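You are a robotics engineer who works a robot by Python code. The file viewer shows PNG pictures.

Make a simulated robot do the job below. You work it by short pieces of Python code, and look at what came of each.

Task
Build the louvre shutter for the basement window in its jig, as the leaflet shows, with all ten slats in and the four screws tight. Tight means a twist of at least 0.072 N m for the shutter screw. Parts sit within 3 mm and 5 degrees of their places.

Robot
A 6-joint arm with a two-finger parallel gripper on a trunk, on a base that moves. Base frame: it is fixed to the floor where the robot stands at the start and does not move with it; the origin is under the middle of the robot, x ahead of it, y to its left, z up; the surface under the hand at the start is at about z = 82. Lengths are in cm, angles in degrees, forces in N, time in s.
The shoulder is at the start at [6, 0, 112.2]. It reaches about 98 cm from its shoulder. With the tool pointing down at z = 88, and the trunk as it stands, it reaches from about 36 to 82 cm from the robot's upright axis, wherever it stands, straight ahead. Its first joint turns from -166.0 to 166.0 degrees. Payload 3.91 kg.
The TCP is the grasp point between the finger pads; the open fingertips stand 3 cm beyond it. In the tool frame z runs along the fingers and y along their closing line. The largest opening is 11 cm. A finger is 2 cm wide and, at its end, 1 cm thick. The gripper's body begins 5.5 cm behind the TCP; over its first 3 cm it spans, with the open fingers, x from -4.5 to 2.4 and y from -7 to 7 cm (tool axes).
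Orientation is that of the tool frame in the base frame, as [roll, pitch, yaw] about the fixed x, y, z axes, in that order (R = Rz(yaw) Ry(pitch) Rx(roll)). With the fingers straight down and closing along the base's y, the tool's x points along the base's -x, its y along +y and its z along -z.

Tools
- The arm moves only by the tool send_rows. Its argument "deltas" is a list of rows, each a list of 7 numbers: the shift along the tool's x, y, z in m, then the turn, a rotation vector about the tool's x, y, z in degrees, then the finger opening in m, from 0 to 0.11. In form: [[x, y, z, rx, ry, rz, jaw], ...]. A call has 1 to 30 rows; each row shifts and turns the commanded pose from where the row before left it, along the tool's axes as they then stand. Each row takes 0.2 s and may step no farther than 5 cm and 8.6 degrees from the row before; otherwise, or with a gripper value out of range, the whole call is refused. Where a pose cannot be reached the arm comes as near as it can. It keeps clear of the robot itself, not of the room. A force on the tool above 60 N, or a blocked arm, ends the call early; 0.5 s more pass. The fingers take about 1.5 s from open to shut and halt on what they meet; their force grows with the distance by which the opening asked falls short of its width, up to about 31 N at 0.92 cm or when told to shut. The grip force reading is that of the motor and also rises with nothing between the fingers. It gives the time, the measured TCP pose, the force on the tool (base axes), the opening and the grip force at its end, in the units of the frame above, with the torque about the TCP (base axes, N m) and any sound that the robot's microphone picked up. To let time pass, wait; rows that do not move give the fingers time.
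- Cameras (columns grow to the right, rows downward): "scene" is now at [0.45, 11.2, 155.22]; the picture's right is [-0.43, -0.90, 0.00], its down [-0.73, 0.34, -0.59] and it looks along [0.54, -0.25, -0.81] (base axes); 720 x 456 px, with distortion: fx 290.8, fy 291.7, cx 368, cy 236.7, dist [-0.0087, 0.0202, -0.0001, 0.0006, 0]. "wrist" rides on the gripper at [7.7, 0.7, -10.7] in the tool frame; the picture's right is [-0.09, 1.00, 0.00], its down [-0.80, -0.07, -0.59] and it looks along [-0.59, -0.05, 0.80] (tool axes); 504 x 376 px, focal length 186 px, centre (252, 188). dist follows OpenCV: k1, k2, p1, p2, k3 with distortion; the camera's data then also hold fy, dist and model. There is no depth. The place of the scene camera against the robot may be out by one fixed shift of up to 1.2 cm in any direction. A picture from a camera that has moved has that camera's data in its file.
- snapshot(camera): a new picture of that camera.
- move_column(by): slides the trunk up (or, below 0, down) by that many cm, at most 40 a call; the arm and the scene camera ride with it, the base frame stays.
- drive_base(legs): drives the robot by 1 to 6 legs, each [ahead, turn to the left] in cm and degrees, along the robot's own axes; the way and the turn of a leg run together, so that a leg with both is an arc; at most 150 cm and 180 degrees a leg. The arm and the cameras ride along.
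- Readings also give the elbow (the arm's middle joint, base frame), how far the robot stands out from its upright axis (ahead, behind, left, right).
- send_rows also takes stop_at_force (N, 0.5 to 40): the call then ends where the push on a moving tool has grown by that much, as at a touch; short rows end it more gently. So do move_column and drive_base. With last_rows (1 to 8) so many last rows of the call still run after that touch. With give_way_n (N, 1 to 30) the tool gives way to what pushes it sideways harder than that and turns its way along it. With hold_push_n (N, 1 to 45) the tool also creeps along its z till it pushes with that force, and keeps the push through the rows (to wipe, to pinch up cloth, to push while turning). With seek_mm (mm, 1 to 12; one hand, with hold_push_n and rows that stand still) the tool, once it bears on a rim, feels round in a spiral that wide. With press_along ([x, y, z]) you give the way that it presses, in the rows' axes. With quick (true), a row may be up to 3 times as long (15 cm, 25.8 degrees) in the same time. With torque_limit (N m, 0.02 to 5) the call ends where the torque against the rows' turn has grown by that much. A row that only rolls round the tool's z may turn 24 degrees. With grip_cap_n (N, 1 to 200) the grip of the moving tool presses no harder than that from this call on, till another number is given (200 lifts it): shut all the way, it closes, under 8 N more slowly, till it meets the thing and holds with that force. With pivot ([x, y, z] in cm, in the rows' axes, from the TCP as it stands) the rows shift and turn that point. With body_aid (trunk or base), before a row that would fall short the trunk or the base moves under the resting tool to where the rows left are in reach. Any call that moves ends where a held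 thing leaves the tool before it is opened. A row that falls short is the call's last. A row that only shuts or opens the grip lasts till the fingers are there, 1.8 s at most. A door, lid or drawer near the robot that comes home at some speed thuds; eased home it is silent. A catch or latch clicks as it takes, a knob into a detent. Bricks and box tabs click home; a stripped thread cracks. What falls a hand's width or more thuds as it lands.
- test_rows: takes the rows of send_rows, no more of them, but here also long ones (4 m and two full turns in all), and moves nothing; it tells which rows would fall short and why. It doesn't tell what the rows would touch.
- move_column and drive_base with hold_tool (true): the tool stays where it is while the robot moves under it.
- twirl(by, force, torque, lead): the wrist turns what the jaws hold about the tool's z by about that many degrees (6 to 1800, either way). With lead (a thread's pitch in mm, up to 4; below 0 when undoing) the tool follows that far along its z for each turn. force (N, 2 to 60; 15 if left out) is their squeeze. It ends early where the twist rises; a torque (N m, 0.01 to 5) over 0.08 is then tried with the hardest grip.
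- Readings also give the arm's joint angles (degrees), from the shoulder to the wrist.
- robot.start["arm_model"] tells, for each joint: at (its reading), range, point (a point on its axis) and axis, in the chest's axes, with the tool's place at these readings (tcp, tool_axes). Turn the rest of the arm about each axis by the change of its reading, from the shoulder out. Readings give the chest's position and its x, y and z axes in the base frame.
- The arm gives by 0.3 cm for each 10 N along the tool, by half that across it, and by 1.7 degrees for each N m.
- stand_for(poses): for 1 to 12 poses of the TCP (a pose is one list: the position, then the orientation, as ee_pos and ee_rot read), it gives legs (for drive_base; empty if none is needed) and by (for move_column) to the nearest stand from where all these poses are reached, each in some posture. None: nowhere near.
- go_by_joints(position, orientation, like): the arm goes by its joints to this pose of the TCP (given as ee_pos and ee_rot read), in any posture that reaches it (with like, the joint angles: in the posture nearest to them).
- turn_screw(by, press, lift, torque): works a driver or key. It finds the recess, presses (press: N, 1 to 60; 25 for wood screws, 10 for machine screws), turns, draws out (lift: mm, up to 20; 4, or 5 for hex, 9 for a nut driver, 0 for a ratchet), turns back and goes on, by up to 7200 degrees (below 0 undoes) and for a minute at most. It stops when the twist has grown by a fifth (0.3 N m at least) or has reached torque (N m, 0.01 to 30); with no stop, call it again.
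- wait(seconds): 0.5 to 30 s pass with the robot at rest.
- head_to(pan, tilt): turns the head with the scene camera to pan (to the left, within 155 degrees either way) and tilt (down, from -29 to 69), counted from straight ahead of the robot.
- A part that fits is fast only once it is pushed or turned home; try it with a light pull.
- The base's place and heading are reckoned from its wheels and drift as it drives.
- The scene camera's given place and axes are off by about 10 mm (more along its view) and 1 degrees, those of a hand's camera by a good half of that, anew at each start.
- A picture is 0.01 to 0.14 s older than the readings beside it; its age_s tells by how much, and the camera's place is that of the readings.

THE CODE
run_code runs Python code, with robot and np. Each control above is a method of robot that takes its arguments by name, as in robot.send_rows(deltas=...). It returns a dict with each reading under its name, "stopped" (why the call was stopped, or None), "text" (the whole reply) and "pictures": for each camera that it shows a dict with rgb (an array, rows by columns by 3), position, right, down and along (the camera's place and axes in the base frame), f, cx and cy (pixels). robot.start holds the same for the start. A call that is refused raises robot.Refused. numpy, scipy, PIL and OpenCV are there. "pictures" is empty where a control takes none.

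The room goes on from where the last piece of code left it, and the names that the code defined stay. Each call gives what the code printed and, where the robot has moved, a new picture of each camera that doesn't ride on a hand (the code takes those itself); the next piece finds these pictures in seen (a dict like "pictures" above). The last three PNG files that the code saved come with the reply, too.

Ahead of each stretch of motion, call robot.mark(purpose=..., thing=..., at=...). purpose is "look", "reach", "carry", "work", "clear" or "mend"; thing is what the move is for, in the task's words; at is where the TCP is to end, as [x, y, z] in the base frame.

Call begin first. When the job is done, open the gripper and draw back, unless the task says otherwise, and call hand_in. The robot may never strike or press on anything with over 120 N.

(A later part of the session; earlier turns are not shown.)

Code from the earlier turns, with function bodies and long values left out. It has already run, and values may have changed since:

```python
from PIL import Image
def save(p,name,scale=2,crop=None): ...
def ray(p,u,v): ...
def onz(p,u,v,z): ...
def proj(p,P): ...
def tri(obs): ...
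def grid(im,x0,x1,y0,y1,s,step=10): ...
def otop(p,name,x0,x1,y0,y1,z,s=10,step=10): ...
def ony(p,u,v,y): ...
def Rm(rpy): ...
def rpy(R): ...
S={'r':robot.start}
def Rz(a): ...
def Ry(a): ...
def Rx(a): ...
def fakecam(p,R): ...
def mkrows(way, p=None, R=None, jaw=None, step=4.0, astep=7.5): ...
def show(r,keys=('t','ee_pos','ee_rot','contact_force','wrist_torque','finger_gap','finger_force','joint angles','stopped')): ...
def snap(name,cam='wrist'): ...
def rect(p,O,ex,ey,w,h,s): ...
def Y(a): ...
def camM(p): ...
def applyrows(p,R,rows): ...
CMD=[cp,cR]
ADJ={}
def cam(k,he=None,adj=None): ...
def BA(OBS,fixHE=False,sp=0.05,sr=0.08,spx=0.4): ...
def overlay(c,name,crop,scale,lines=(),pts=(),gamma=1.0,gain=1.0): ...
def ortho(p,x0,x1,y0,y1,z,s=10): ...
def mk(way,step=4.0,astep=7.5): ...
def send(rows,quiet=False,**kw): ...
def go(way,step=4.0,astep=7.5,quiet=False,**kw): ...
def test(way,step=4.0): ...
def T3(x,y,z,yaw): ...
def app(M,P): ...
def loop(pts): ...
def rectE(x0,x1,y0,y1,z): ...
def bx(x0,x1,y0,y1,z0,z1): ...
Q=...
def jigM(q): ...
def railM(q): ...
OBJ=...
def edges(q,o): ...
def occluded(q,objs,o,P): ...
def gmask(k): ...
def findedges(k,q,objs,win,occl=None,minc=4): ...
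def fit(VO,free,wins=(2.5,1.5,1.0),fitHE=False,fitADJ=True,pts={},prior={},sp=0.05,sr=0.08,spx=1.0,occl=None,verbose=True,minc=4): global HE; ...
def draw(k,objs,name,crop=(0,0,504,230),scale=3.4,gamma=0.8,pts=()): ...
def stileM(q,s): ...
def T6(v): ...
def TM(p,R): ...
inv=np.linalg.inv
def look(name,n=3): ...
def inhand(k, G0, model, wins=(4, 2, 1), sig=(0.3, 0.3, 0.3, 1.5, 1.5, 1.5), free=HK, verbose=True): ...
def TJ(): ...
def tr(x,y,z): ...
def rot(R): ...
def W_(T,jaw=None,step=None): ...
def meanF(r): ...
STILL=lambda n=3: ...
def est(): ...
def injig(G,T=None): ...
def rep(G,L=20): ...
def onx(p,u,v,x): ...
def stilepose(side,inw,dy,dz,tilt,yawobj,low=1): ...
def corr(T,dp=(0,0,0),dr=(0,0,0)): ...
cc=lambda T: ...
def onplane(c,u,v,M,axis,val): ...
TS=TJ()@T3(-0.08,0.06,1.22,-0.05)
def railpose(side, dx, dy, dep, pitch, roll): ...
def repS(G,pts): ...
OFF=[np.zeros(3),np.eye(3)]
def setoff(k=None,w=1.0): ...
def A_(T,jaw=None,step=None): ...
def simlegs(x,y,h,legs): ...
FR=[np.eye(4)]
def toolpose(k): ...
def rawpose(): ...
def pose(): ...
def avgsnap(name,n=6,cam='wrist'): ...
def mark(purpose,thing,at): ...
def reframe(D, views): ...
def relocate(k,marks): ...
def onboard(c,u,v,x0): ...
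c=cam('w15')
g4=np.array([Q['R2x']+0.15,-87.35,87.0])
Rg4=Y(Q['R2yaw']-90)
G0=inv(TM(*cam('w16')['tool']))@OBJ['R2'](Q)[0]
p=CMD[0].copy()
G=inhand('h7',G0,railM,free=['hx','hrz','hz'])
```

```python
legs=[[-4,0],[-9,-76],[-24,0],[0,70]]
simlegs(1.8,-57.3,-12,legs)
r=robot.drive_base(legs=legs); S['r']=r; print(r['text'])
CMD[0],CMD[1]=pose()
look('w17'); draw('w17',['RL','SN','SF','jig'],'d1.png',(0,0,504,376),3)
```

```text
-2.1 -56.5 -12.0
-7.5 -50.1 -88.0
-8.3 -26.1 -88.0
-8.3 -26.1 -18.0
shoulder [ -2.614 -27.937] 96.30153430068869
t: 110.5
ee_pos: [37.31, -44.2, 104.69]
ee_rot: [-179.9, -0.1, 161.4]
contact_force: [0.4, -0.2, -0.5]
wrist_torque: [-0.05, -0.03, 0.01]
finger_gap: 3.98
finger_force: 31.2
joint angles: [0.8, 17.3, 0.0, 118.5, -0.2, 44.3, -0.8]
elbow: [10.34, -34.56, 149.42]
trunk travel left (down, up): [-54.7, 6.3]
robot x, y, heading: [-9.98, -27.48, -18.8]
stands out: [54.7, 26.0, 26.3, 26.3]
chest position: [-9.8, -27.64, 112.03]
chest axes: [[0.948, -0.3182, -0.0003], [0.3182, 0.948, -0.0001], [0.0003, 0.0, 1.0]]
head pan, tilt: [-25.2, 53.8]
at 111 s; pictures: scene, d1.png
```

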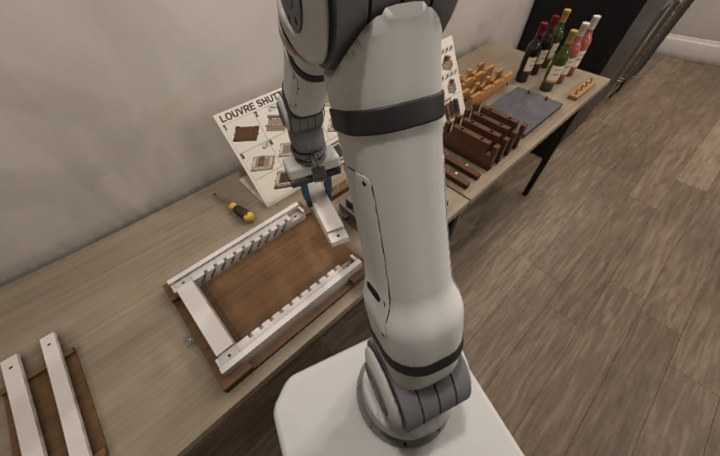

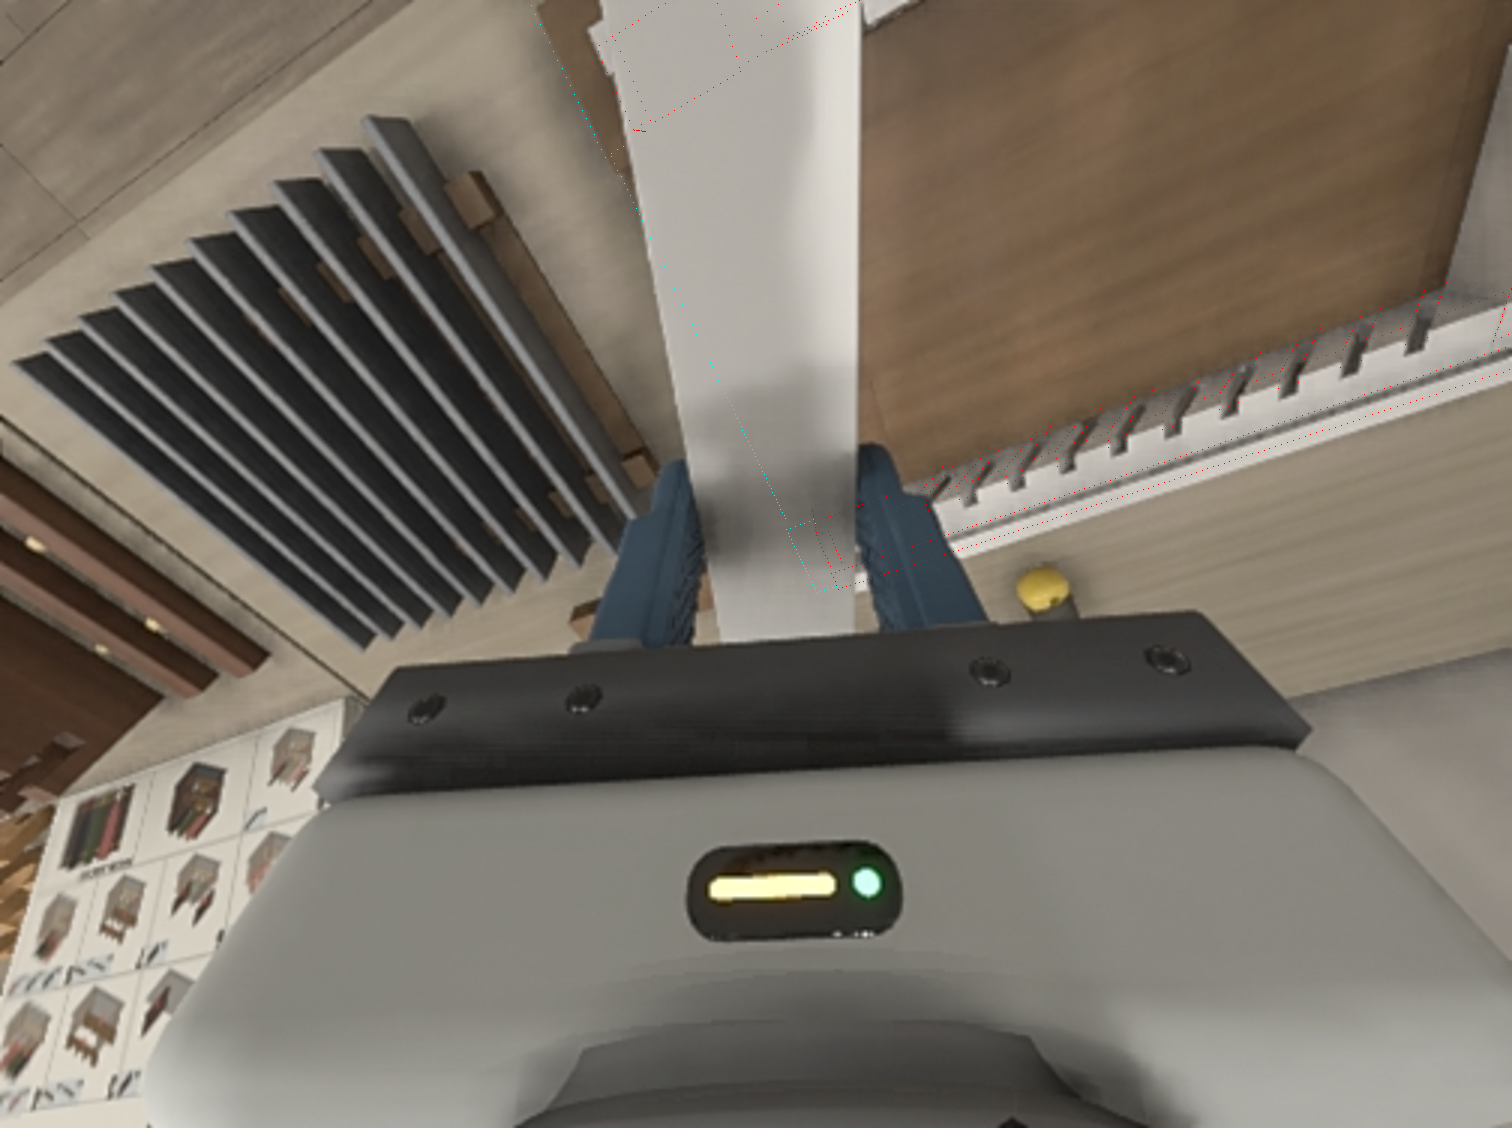

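```python
uvs=[(1413,354),(1350,375),(1287,396),(1229,415),(1171,435),(1118,453),(1066,471),(1018,488),(968,505)]
D=relocate('w17',[(app(TS,(12.04,11.61-2.8*i,3.2)),uv) for i,uv in enumerate(uvs)]+[(app(TS,(-13.62,-20,4.0)),(588,32))])
reframe(D,['w17'])
def held(k,G,model):
    Tt=TM(*cam(k)['tool']); OBJ['H']=lambda q:(Tt@G,*model(q))
def adj2frame(views):
    # move the mean planar part of the per-view corrections into the frame
    P=[cam(k,adj=np.zeros(6))['tool'][0] for k in views]; A=np.array([ADJ[k] for k in views]).mean(0); p0=np.mean(P,0)
    D=tr(p0[0]+A[0],p0[1]+A[1],0)@rot(Rz(A[5]))@tr(-p0[0],-p0[1],0); print('   frame shift',A); reframe(D,views)
held('w17',G,railM)
fit({'w17':['SN','SF','RL','jig']},[],wins=(2.5,1.5,1),sp=0.3,sr=0.3,occl=['H']); adj2frame(['w17'])
print('base at',app(FR[0],[-9.98,-27.48,0]),rpy(FR[0][:3,:3]))
Gi=inv(G)
TA=railpose(-1,0.25,0.25,-1.6,3.5,8)@Gi; print(TA[:3,3],rpy(TA[:3,:3]))
go([W_(TA,None,3.0)]+STILL(1)); look('h8'); held('h8',G,railM)
fit({'h8':['SN','SF','RL','jig']},[],wins=(2.5,1.5,1),sp=0.2,sr=0.2,occl=['H'])
draw('h8',['H','RL','SN','SF','jig'],'d1.png')
```

```text
shift [ 0.074 -0.38   1.578] res [-0.319  0.43  -0.632  0.328 -0.04  -0.068 -0.265 -0.071  0.307 -0.666 -0.038 -0.836 -0.011 -1.235 -0.653 -1.515 -0.001 -1.999  7.223  1.173]

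w17/SN:n516 med0.12  w17/SF:n25 med0.35  w17/RL:n14 med0.63  w17/jig:n43 med0.13
{'w17': array([-0.621,  0.17 , -0.141,  0.387,  0.19 , -1.357])}
   frame shift [-0.621  0.17  -0.141  0.387  0.19  -1.357]
base at [ -8.688 -28.15    0.   ] [0.   0.   0.76]
[ 40.558 -43.287  92.602] [-172.253    3.621   -0.09 ]
t: 115.7 | ee_pos: [39.11, -43.15, 92.9] | ee_rot: [-172.3, 3.6, -0.5] | contact_force: [0.1, -0.4, -1.9] | wrist_torque: [-0.04, 0.01, -0.03] | finger_gap: 3.98 | finger_force: 30.4 | joint angles: [1.8, 34.1, 0.0, 115.7, 10.2, 36.8, 152.0] | stopped: None
   >> joints allow a turn about the tool's z of: [20.0, -320.0]
   meas-cmd [0.048 0.12  0.298] [-0.047 -0.021  0.354]

h8/SN:n49 med0.13  h8/SF:n270 med0.25  h8/RL:n172 med0.14  h8/jig:n98 med0.25
{'h8': array([-0.227,  0.138,  0.023, -0.145,  0.352, -0.305])}
at 116 s; pictures: scene, d1.png
```

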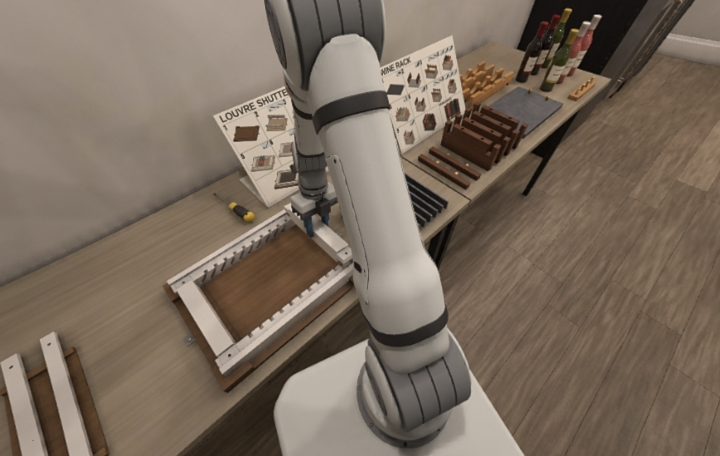

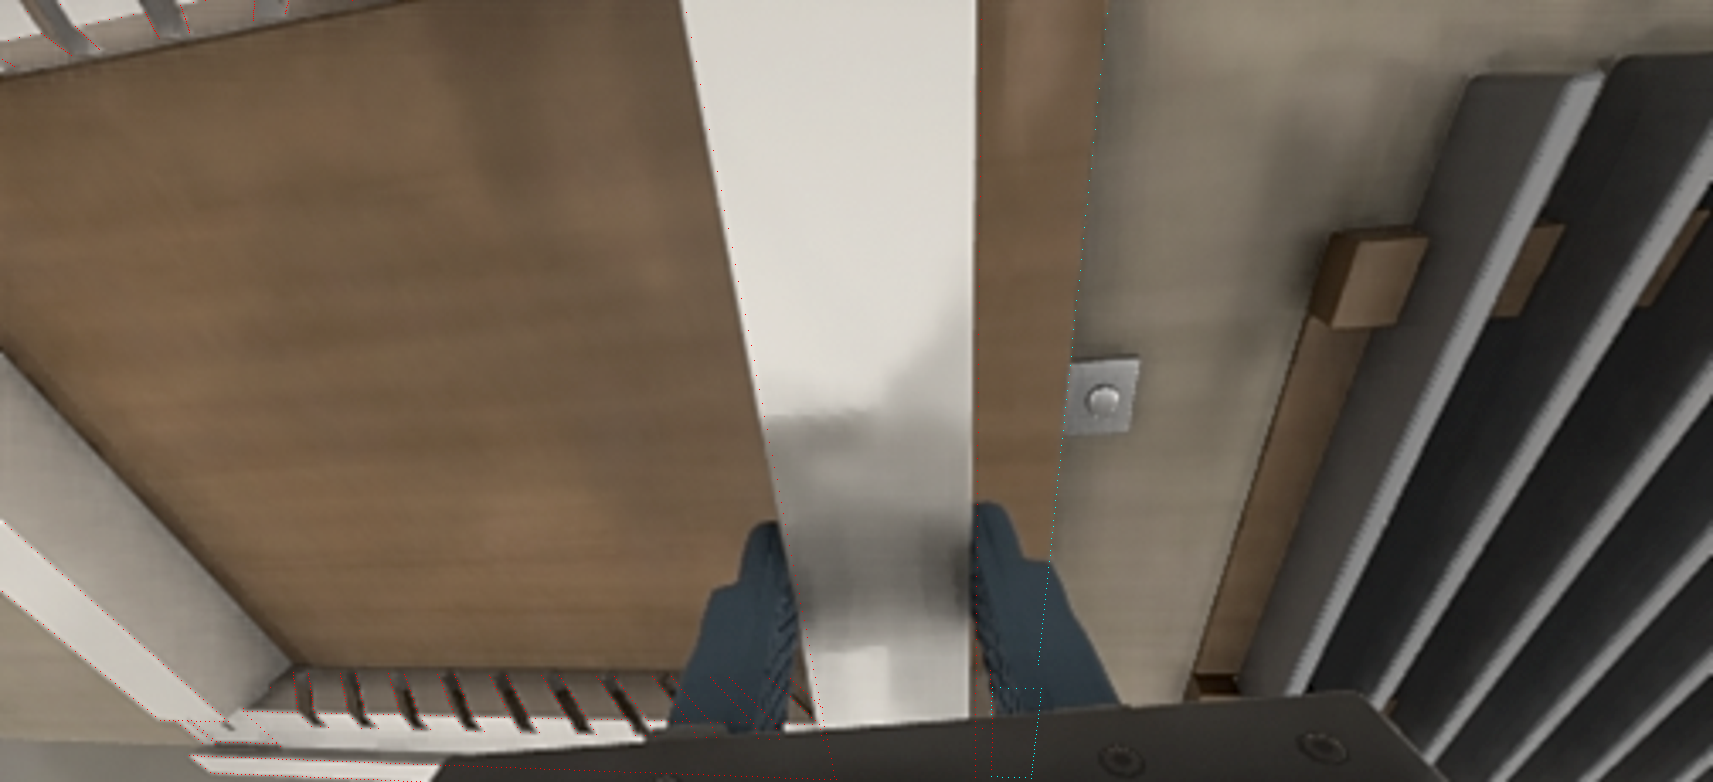

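```python
def merge(parts):
    E=[];B=[]
    for M,(e,b) in parts:
        E+=[tuple(app(M,np.array(x,float))) for x in e]
        for lo,hi in b:
            c=app(M,np.array([lo,hi])); B.append((c.min(0),c.max(0)))
    return E,B
TSi=inv(TS)
PARTS={'SN':(TSi@OBJ['SN'](Q)[0],stileM(Q,1)),'SF':(TSi@OBJ['SF'](Q)[0],stileM(Q,-1)),'RL':(T3(0,17.21,0.2,-90),railM(Q)),'jig':(TSi@TJ(),jigM(Q))}
print([ (k,v[0][:3,3],rpy(v[0][:3,:3])) for k,v in PARTS.items()])
GK=['gx','gy','gz','grx','gry','grz']
for k in GK: Q[k]=0.
def setshutter():
    E,B=merge(PARTS.values()); E=np.array(E)
    OBJ['S']=lambda q:(TS@T6(np.array([q[k] for k in GK])),E,B)
setshutter()
fit({'w17':['S'],'h8':['S']},['gx','gy','grz'],wins=(4,3,2,1.5,1,1),occl=[],sp=0.06,sr=0.1)
draw('h8',['S'],'d1.png');draw('w17',['S'],'d2.png')
```

```text
[('SN', array([13.035,  0.008, -0.028]), array([  0.   ,   0.   , 179.996])), ('SF', array([-13.04 ,  -0.005,   0.041]), array([  0.   ,   0.   , 179.976])), ('RL', array([ 0.  , 17.21,  0.2 ]), array([  0.,   0., -90.])), ('jig', array([ 0.08, -0.06, -1.22]), array([0.  , 0.  , 0.05]))]
gx=0.18(0.05)  gy=-0.10(0.04)  grz=0.36(0.08)
w17/S:n650 med0.13  h8/S:n596 med0.15
{'w17': array([-0.002, -0.006,  0.089,  0.023, -0.035,  0.049]), 'h8': array([ 0.002,  0.006,  0.011, -0.066,  0.215, -0.05 ])}
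at 116 s; pictures: d1.png, d2.png
```

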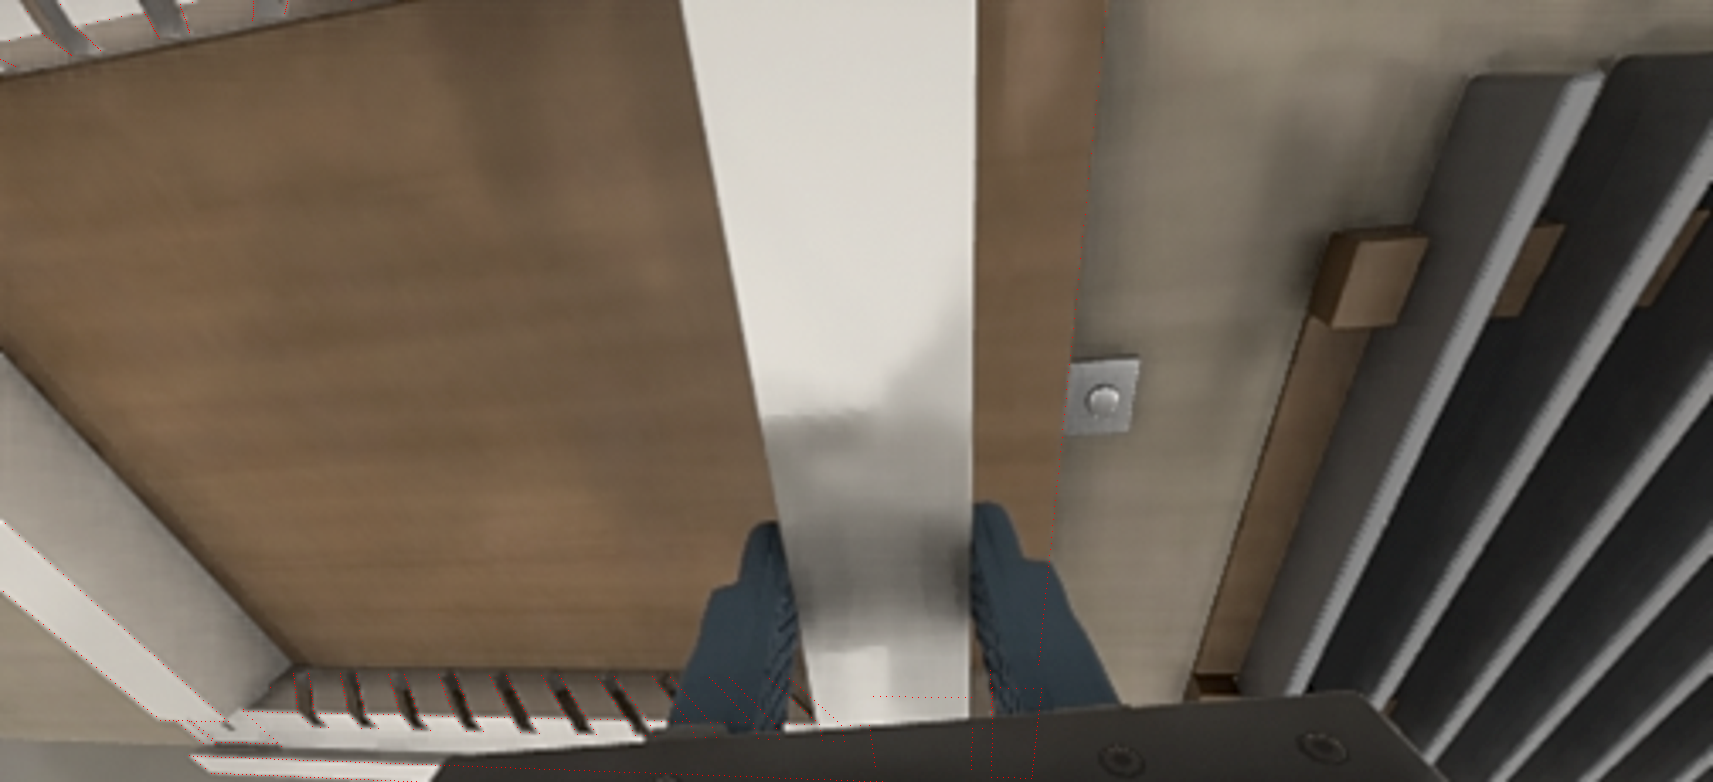

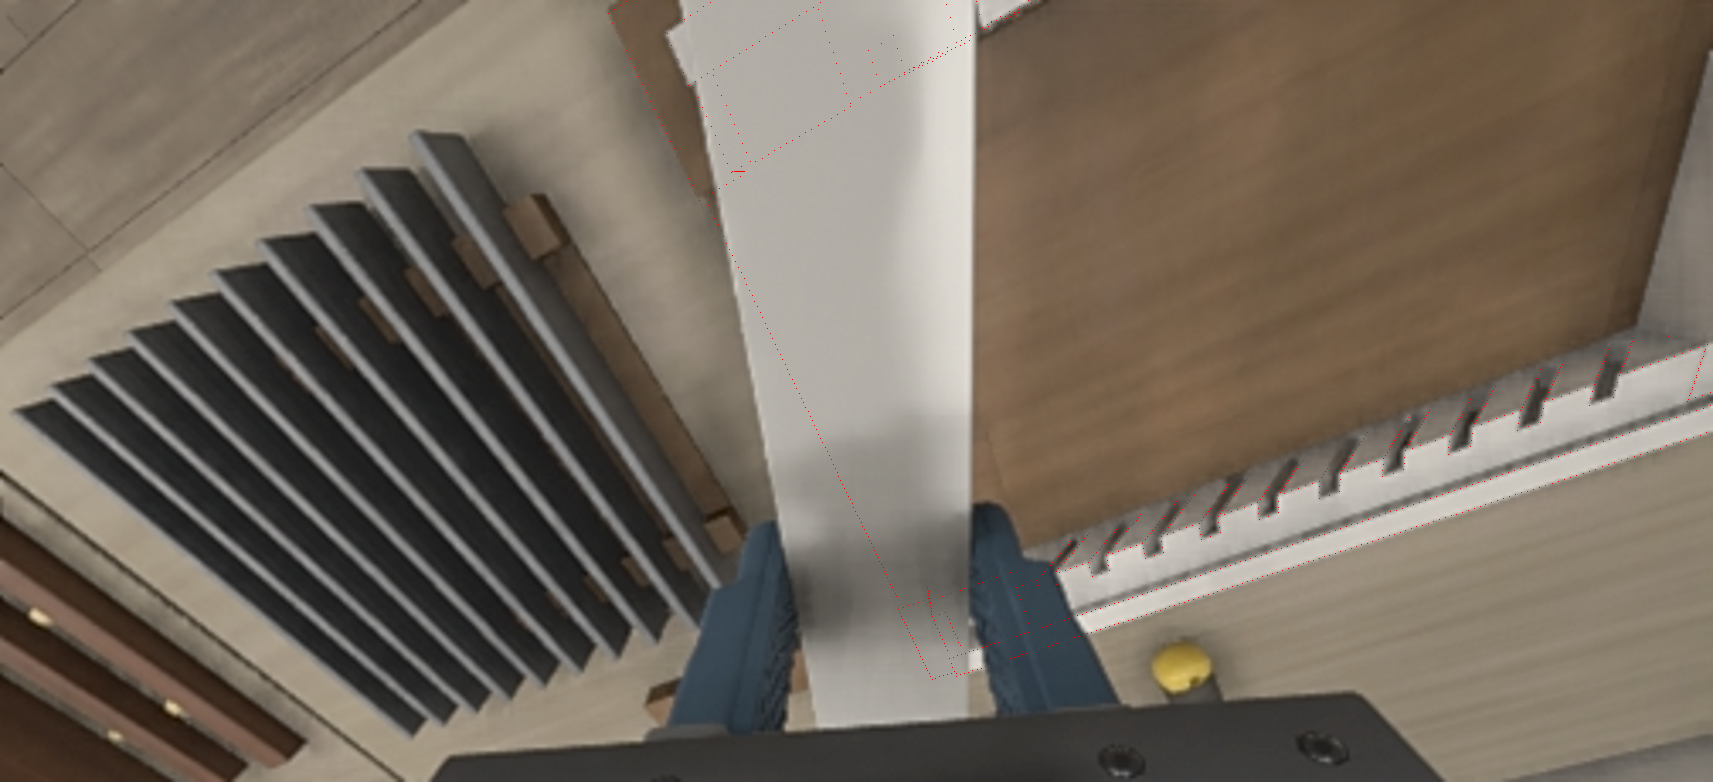

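```python
a=draw('h8',['S'],None,(0,0,130,30),13); b=draw('h8',['S'],None,(60,190,190,230),13); c_=draw('w17',['S'],None,(374,90,504,150),13)
Image.fromarray(np.vstack([a,b,c_])).save('d1.png')
```

```text
at 116 s; pictures: d1.png
```

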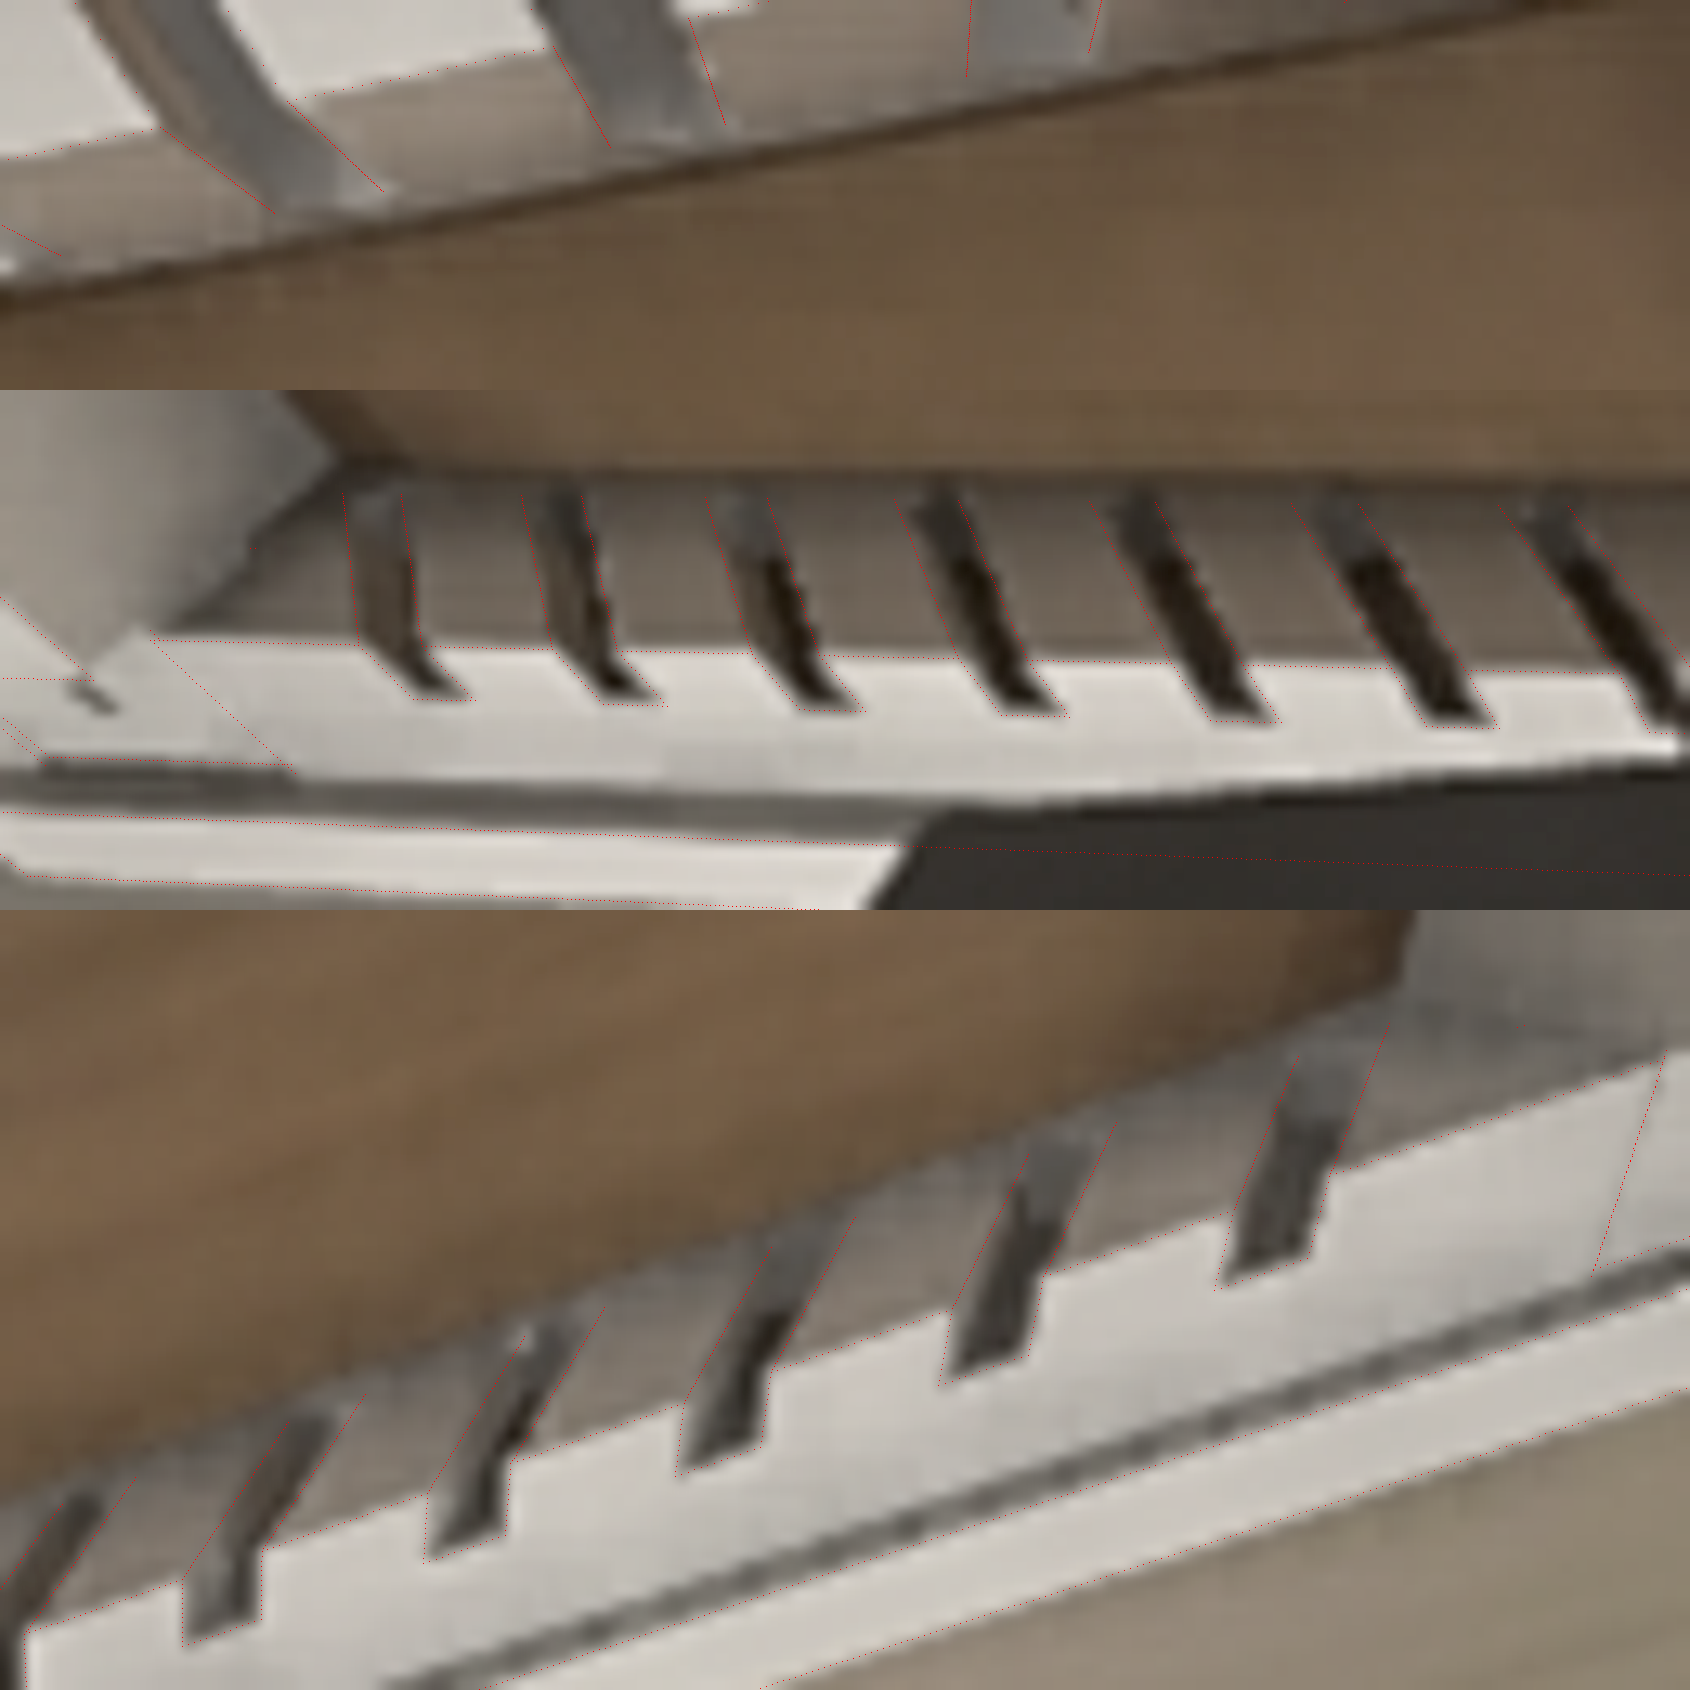

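```python
def absorb(views):
    D=TS@inv(TS@T6(np.array([Q['gx'],Q['gy'],0,0,0,Q['grz']])))
    keep={k:ADJ[k] for k in views if k in ADJ}; reframe(D,views); ADJ.update(keep)
    Q.update(gx=0.,gy=0.,grz=0.)
absorb(['w17','h8'])
G=inhand('h8',G,railM,free=['hx','hrz','hz']); Gi=inv(G)
setoff('h8')
RP=[(2,13.55,1.4),(2,-13.55,1.4)]
M=inv(TS)@TM(*cam('h8')['tool'])@G; print(rpy(M[:3,:3]),[app(M,p) for p in RP])
r=go([A_(railpose(-1,0.3,0.25,-0.3,3.5,8)@Gi,None,0.5),A_(railpose(-1,0.3,0.25,0.3,3.5,8)@Gi,None,0.3),A_(railpose(-1,-0.05,0.25,0.3,3.5,8)@Gi,None,0.1)]+STILL(),stop_at_force=10); repS(G,RP)
```

```text
hx=0.00(0.01)  hrz=-0.13(0.09)  hz=0.00(0.03)
h8/H:n148 med0.12
   OFF [-0.078 -0.108 -0.234] [ 0.028 -0.274 -0.322]
[ -3.828   7.946 -90.695] [array([ 13.066, -18.783,   4.971]), array([-13.974, -18.705,   6.763])]
t: 118.5 | ee_pos: [39.46, -43.34, 90.57] | ee_rot: [-172.2, 3.0, -0.6] | contact_force: [-0.6, 0.1, -1.8] | wrist_torque: [-0.01, 0.04, 0.0] | finger_gap: 3.98 | finger_force: 31.3 | joint angles: [2.0, 37.0, 0.0, 115.3, 11.3, 33.8, 150.4] | stopped: None
   >> mean force: [-0.22, -0.2, -1.81] / joints allow a turn about the tool's z of: [20.0, -320.0]
   meas-cmd [-0.107  0.138  0.106] [ 0.014 -0.329  0.085]
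   obj [ -0.056 -16.772   2.499] [ -2.962   7.968 -90.607] [array([ 13.525, -18.993,   2.912]), array([-13.539, -18.901,   4.299])]
at 119 s; pictures: scene
```

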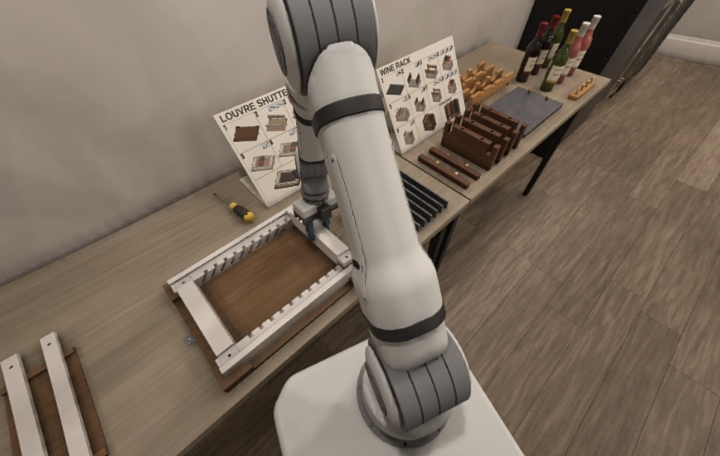

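```python
OFF[1]=np.eye(3); OFF[0]=np.array([0.0,-0.12,-0.17])
r=go([A_(railpose(-1,-0.09,0.25,0.33,3.2,8)@Gi,None,0.1)]+STILL(),stop_at_force=10); repS(G,RP)
```

```text
t: 119.7 | ee_pos: [39.48, -43.35, 90.58] | ee_rot: [-172.3, 3.1, -0.4] | contact_force: [-4.7, 0.6, 0.6] | wrist_torque: [-0.01, -0.07, 0.02] | finger_gap: 3.98 | finger_force: 30.6 | joint angles: [2.0, 37.1, 0.0, 115.1, 11.3, 34.0, 150.4] | stopped: None
   >> mean force: [-4.41, -0.56, 0.14] / joints allow a turn about the tool's z of: [20.0, -320.0]
   meas-cmd [-0.181  0.14   0.152] [-0.056 -0.203 -0.031]
   obj [ -0.049 -16.794   2.509] [ -3.042   7.95  -90.494] [array([ 13.538, -18.986,   2.905]), array([-13.524, -18.951,   4.329])]
at 120 s; pictures: scene
```

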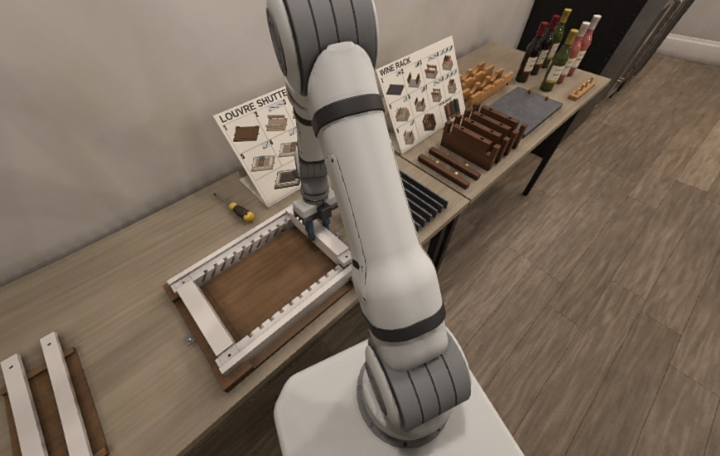

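```python
r=go([A_(railpose(-1,-0.10,0.25,0.35,0,8)@Gi,None,0.2),A_(railpose(-1,-0.07,-0.03,0.35,0,8)@Gi,None,0.1)]+STILL(),stop_at_force=10); repS(G,RP)
```

```text
t: 122.2 | ee_pos: [39.31, -43.6, 89.9] | ee_rot: [-172.3, 0.2, -0.3] | contact_force: [-3.0, 1.2, -1.7] | wrist_torque: [0.03, 0.13, -0.01] | finger_gap: 3.98 | finger_force: 30.7 | joint angles: [2.8, 37.1, 0.0, 117.1, 14.8, 29.6, 145.9] | stopped: None
   >> mean force: [-1.57, 2.73, -1.4] / joints allow a turn about the tool's z of: [20.0, -320.0]
   meas-cmd [-0.099  0.17   0.249] [-0.068  0.097  0.065]
   obj [ -0.05  -17.044   1.843] [ -0.074   7.982 -89.983] [array([ 13.502, -19.212,   2.935]), array([-13.598, -19.225,   2.969])]
at 122 s; pictures: scene
```

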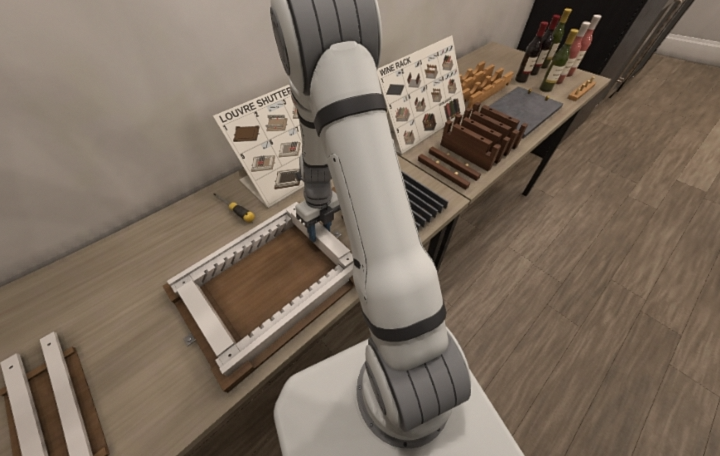

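```python
r=go([A_(railpose(-1,-0.02,-0.05,0.37,0,0)@Gi,None,0.15),A_(railpose(-1,-0.01,0.0,0.8,0,0)@Gi,None,0.2),A_(railpose(-1,-0.01,0.02,1.8,0,0)@Gi,None,0.25)]+STILL(),stop_at_force=12); repS(G,RP)
```

```text
t: 125.4 | ee_pos: [39.15, -43.16, 88.33] | ee_rot: [179.8, 0.0, -0.3] | contact_force: [-2.6, 2.3, 6.5] | wrist_torque: [0.03, 0.04, -0.01] | finger_gap: 3.98 | finger_force: 30.5 | joint angles: [-1.1, 38.0, 0.0, 118.9, -0.2, 23.1, 163.1] | stopped: None
   >> mean force: [-2.86, 2.14, 6.14] / joints allow a turn about the tool's z of: [10.0, -330.0]
   meas-cmd [-0.2    0.051  0.374] [ 0.033 -0.074  0.078]
   obj [ -0.095 -17.24    0.218] [  0.084   0.11  -89.994] [array([ 13.453, -19.241,   1.634]), array([-13.647, -19.244,   1.594])]
at 125 s; pictures: scene
```

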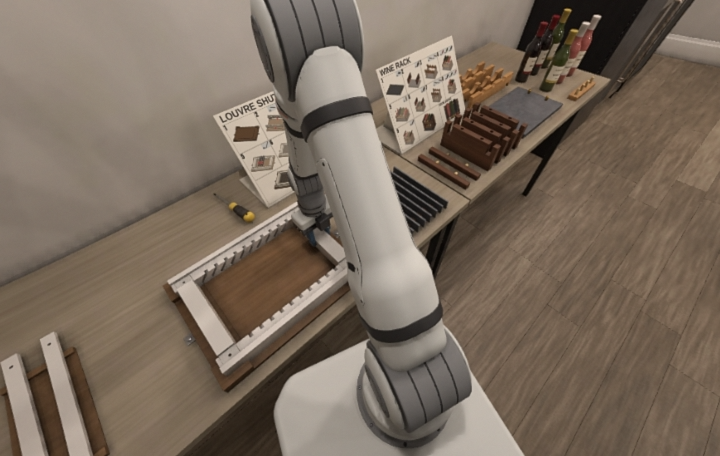

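```python
PARTS['RR']=(T3(0,-17.21,0.2,-90),railM(Q)); setshutter()
mark('clear','rail',[40.6,-43,94])
go([(CMD[0]+[0,0.03,0.25],None,5.6)],quiet=True)
go([(CMD[0]+[0,0,5],None,None),([36,-55,101],Y(180),2.0)]); look('w18',4)
draw('w18',['S'],'d1.png')
c=cam('w18'); p,R=c['tool']; tc=dict(position=R.T@(c['position']-p),right=R.T@c['right'],down=R.T@c['down'],along=R.T@c['along'],f=c['f'],cx=252.,cy=188.)
for uv in((1015,432),(1032,447),(1057,479),(1085,481),(1140,545),(1200,606),(1228,607)): print(uv,onx(tc,uv[0]/3,uv[1]/3,0.95)-[0,5.5,0])
otop(cam('w17'),'o1.png',20,52,-86,-52,86.3,40,2)
```

```text
t: 127.9 | ee_pos: [34.4, -55.12, 101.34] | ee_rot: [-180.0, -0.2, -0.3] | contact_force: [0.2, -0.3, -0.4] | wrist_torque: [-0.03, 0.03, 0.0] | finger_gap: 1.97 | finger_force: 0.1 | joint angles: [15.2, 23.3, 0.0, 115.9, 0.1, 40.6, 146.5] | stopped: None
   >> joints allow a turn about the tool's z of: [20.0, -320.0]
   meas-cmd [-0.304 -0.07   0.34 ] [ 0.    -0.2    0.103]
(1015, 432) [0.95  0.935 2.971]
(1032, 447) [0.95  1.012 2.035]
(1057, 479) [0.95  0.922 0.366]
(1085, 481) [0.95  1.455 0.176]
(1140, 545) [ 0.95   1.321 -2.317]
(1200, 606) [ 0.95   1.339 -4.068]
(1228, 607) [ 0.95   1.735 -4.136]
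at 128 s; pictures: scene, d1.png, o1.png
```

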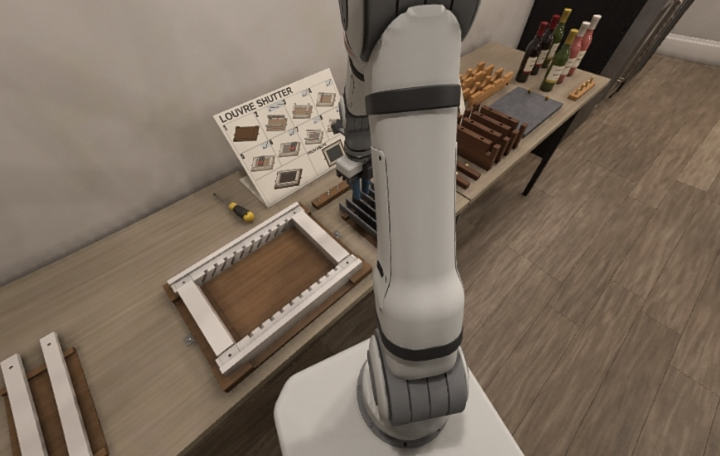

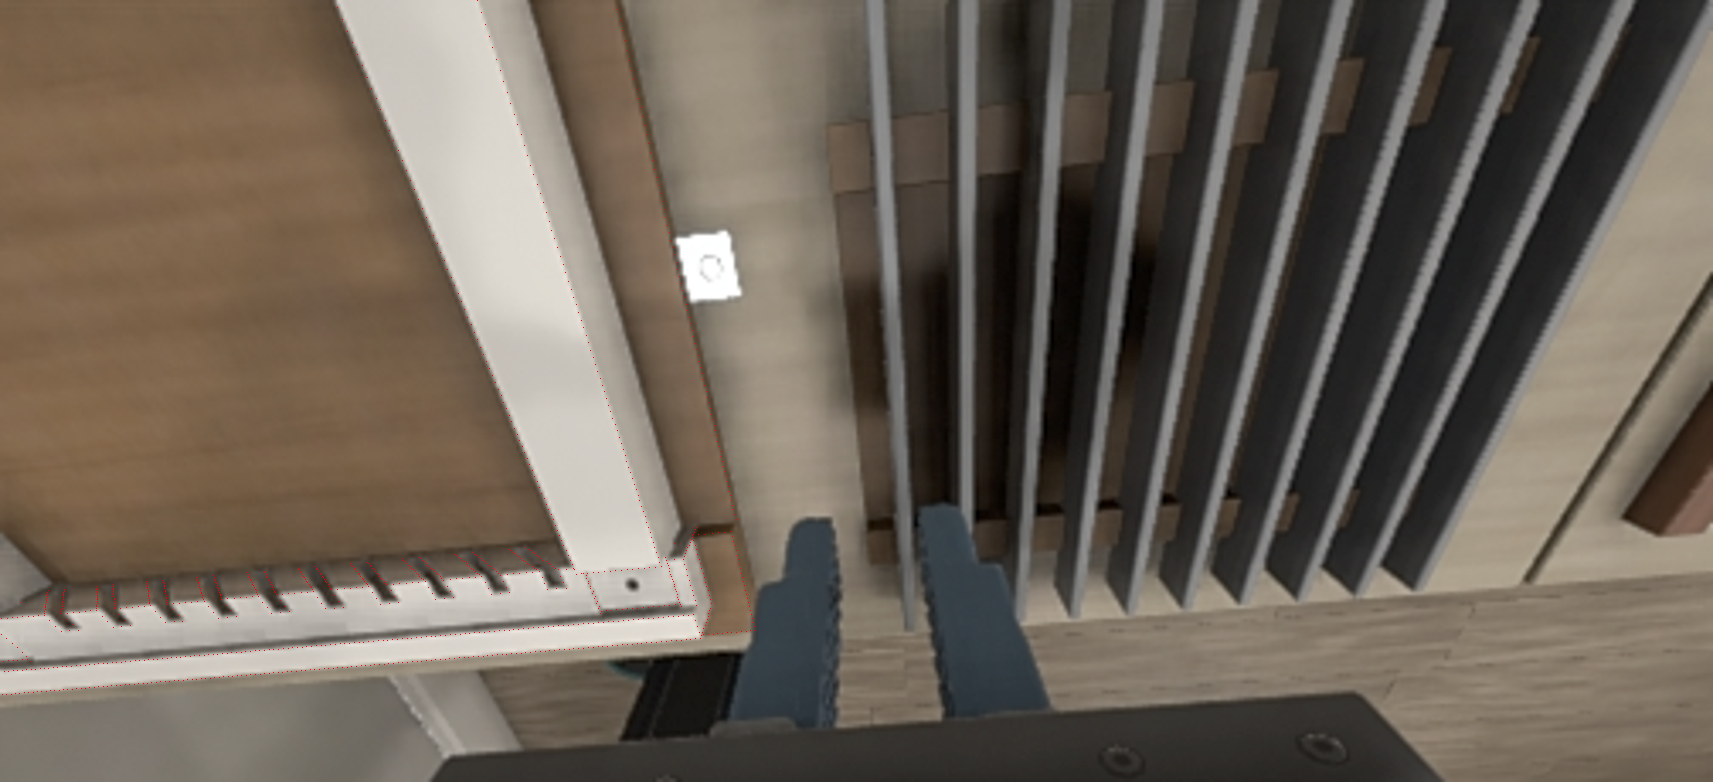

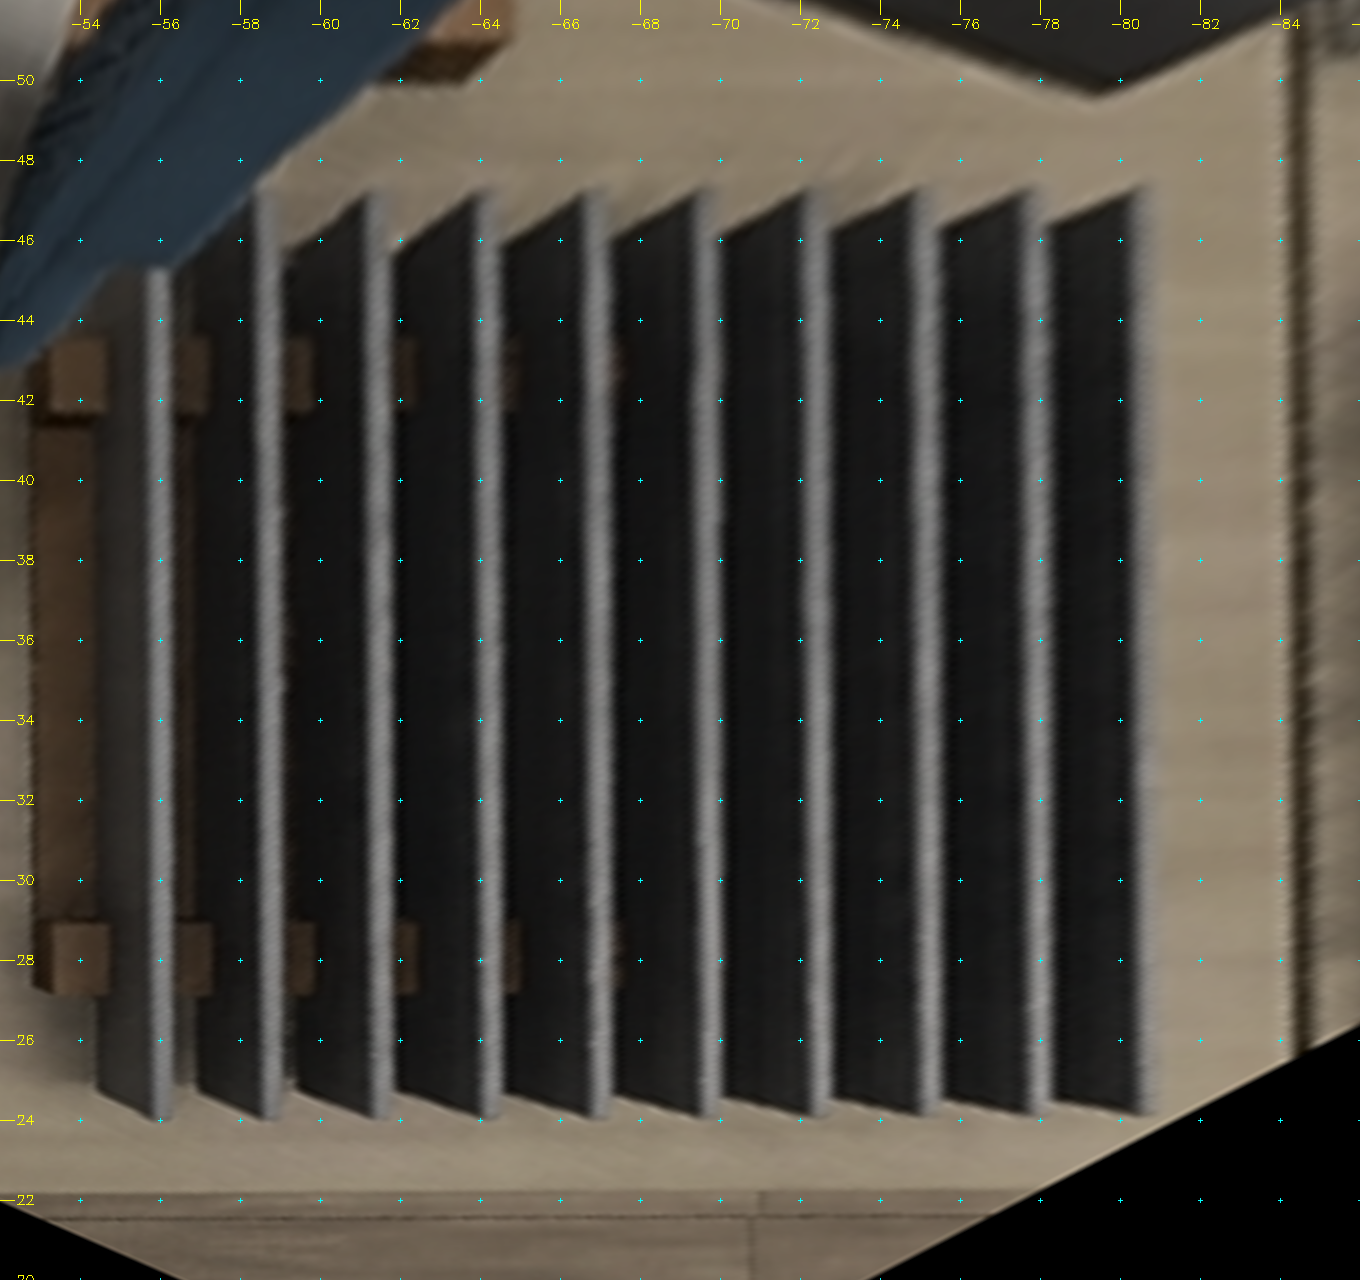

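```python
Q.update(kx=35.7,ky=-56.35,kyaw=0.2,kp=2.8,kz=85.85,kL=11.9,kt=0.6,kw=3.3)
def slatM(q,ends=True):
    # origin: middle of the top edge; long axis x, thickness y, body below z=0
    L,t,w=q['kL'],q['kt']/2,q['kw']; r=0.35
    E=[((-L+r,s*t,0),(L-r,s*t,0)) for s in(-1,1)]+[((-L+r,s*t,-w),(L-r,s*t,-w)) for s in(-1,1)]
    E+=[((e*L,s*t,-r),(e*L,s*t,-w+r)) for e in(-1,1) for s in(-1,1)]
    return E,[bx(-L,L,-t,t,-w,0)]
LEFT=list(range(10))
def rackM(q):
    E,B=merge([(tr(0,-i*q['kp'],0),slatM(q)) for i in LEFT])
    B+=[bx(s*6.3,s*8.3,2,-27.2,82-q['kz'],84.1-q['kz']) for s in(-1,1)]
    return E,B
OBJ['K']=lambda q:(T3(q['kx'],q['ky'],q['kz'],q['kyaw']),*rackM(q))
print(tri([(cam('w17'),365/3,119/3),(cam('w18'),909/3.4,630/3.4)]), tri([(cam('w17'),14/3,362/3),(cam('w18'),1420/3.4,590/3.4)]))
print(tri([(cam('w3'),704/3,415/3),(cam('h8'),1590/3.4,72/3.4)]))
Image.fromarray(np.vstack([draw('w18',['K'],None),draw('h8',['K'],None)])).save('d1.png')
```

```text
(array([ 23.951, -56.228,  85.731]), [array([0.7, 0.2]), array([0.3, 0.3])]) (array([ 23.91 , -81.677,  85.434]), [array([-0.6,  0. ]), array([-0.3, -0.2])])
(array([ 47.557, -56.161,  85.767]), [array([-0.2,  0.2]), array([-1.2,  0.9])])
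at 128 s; pictures: d1.png
```

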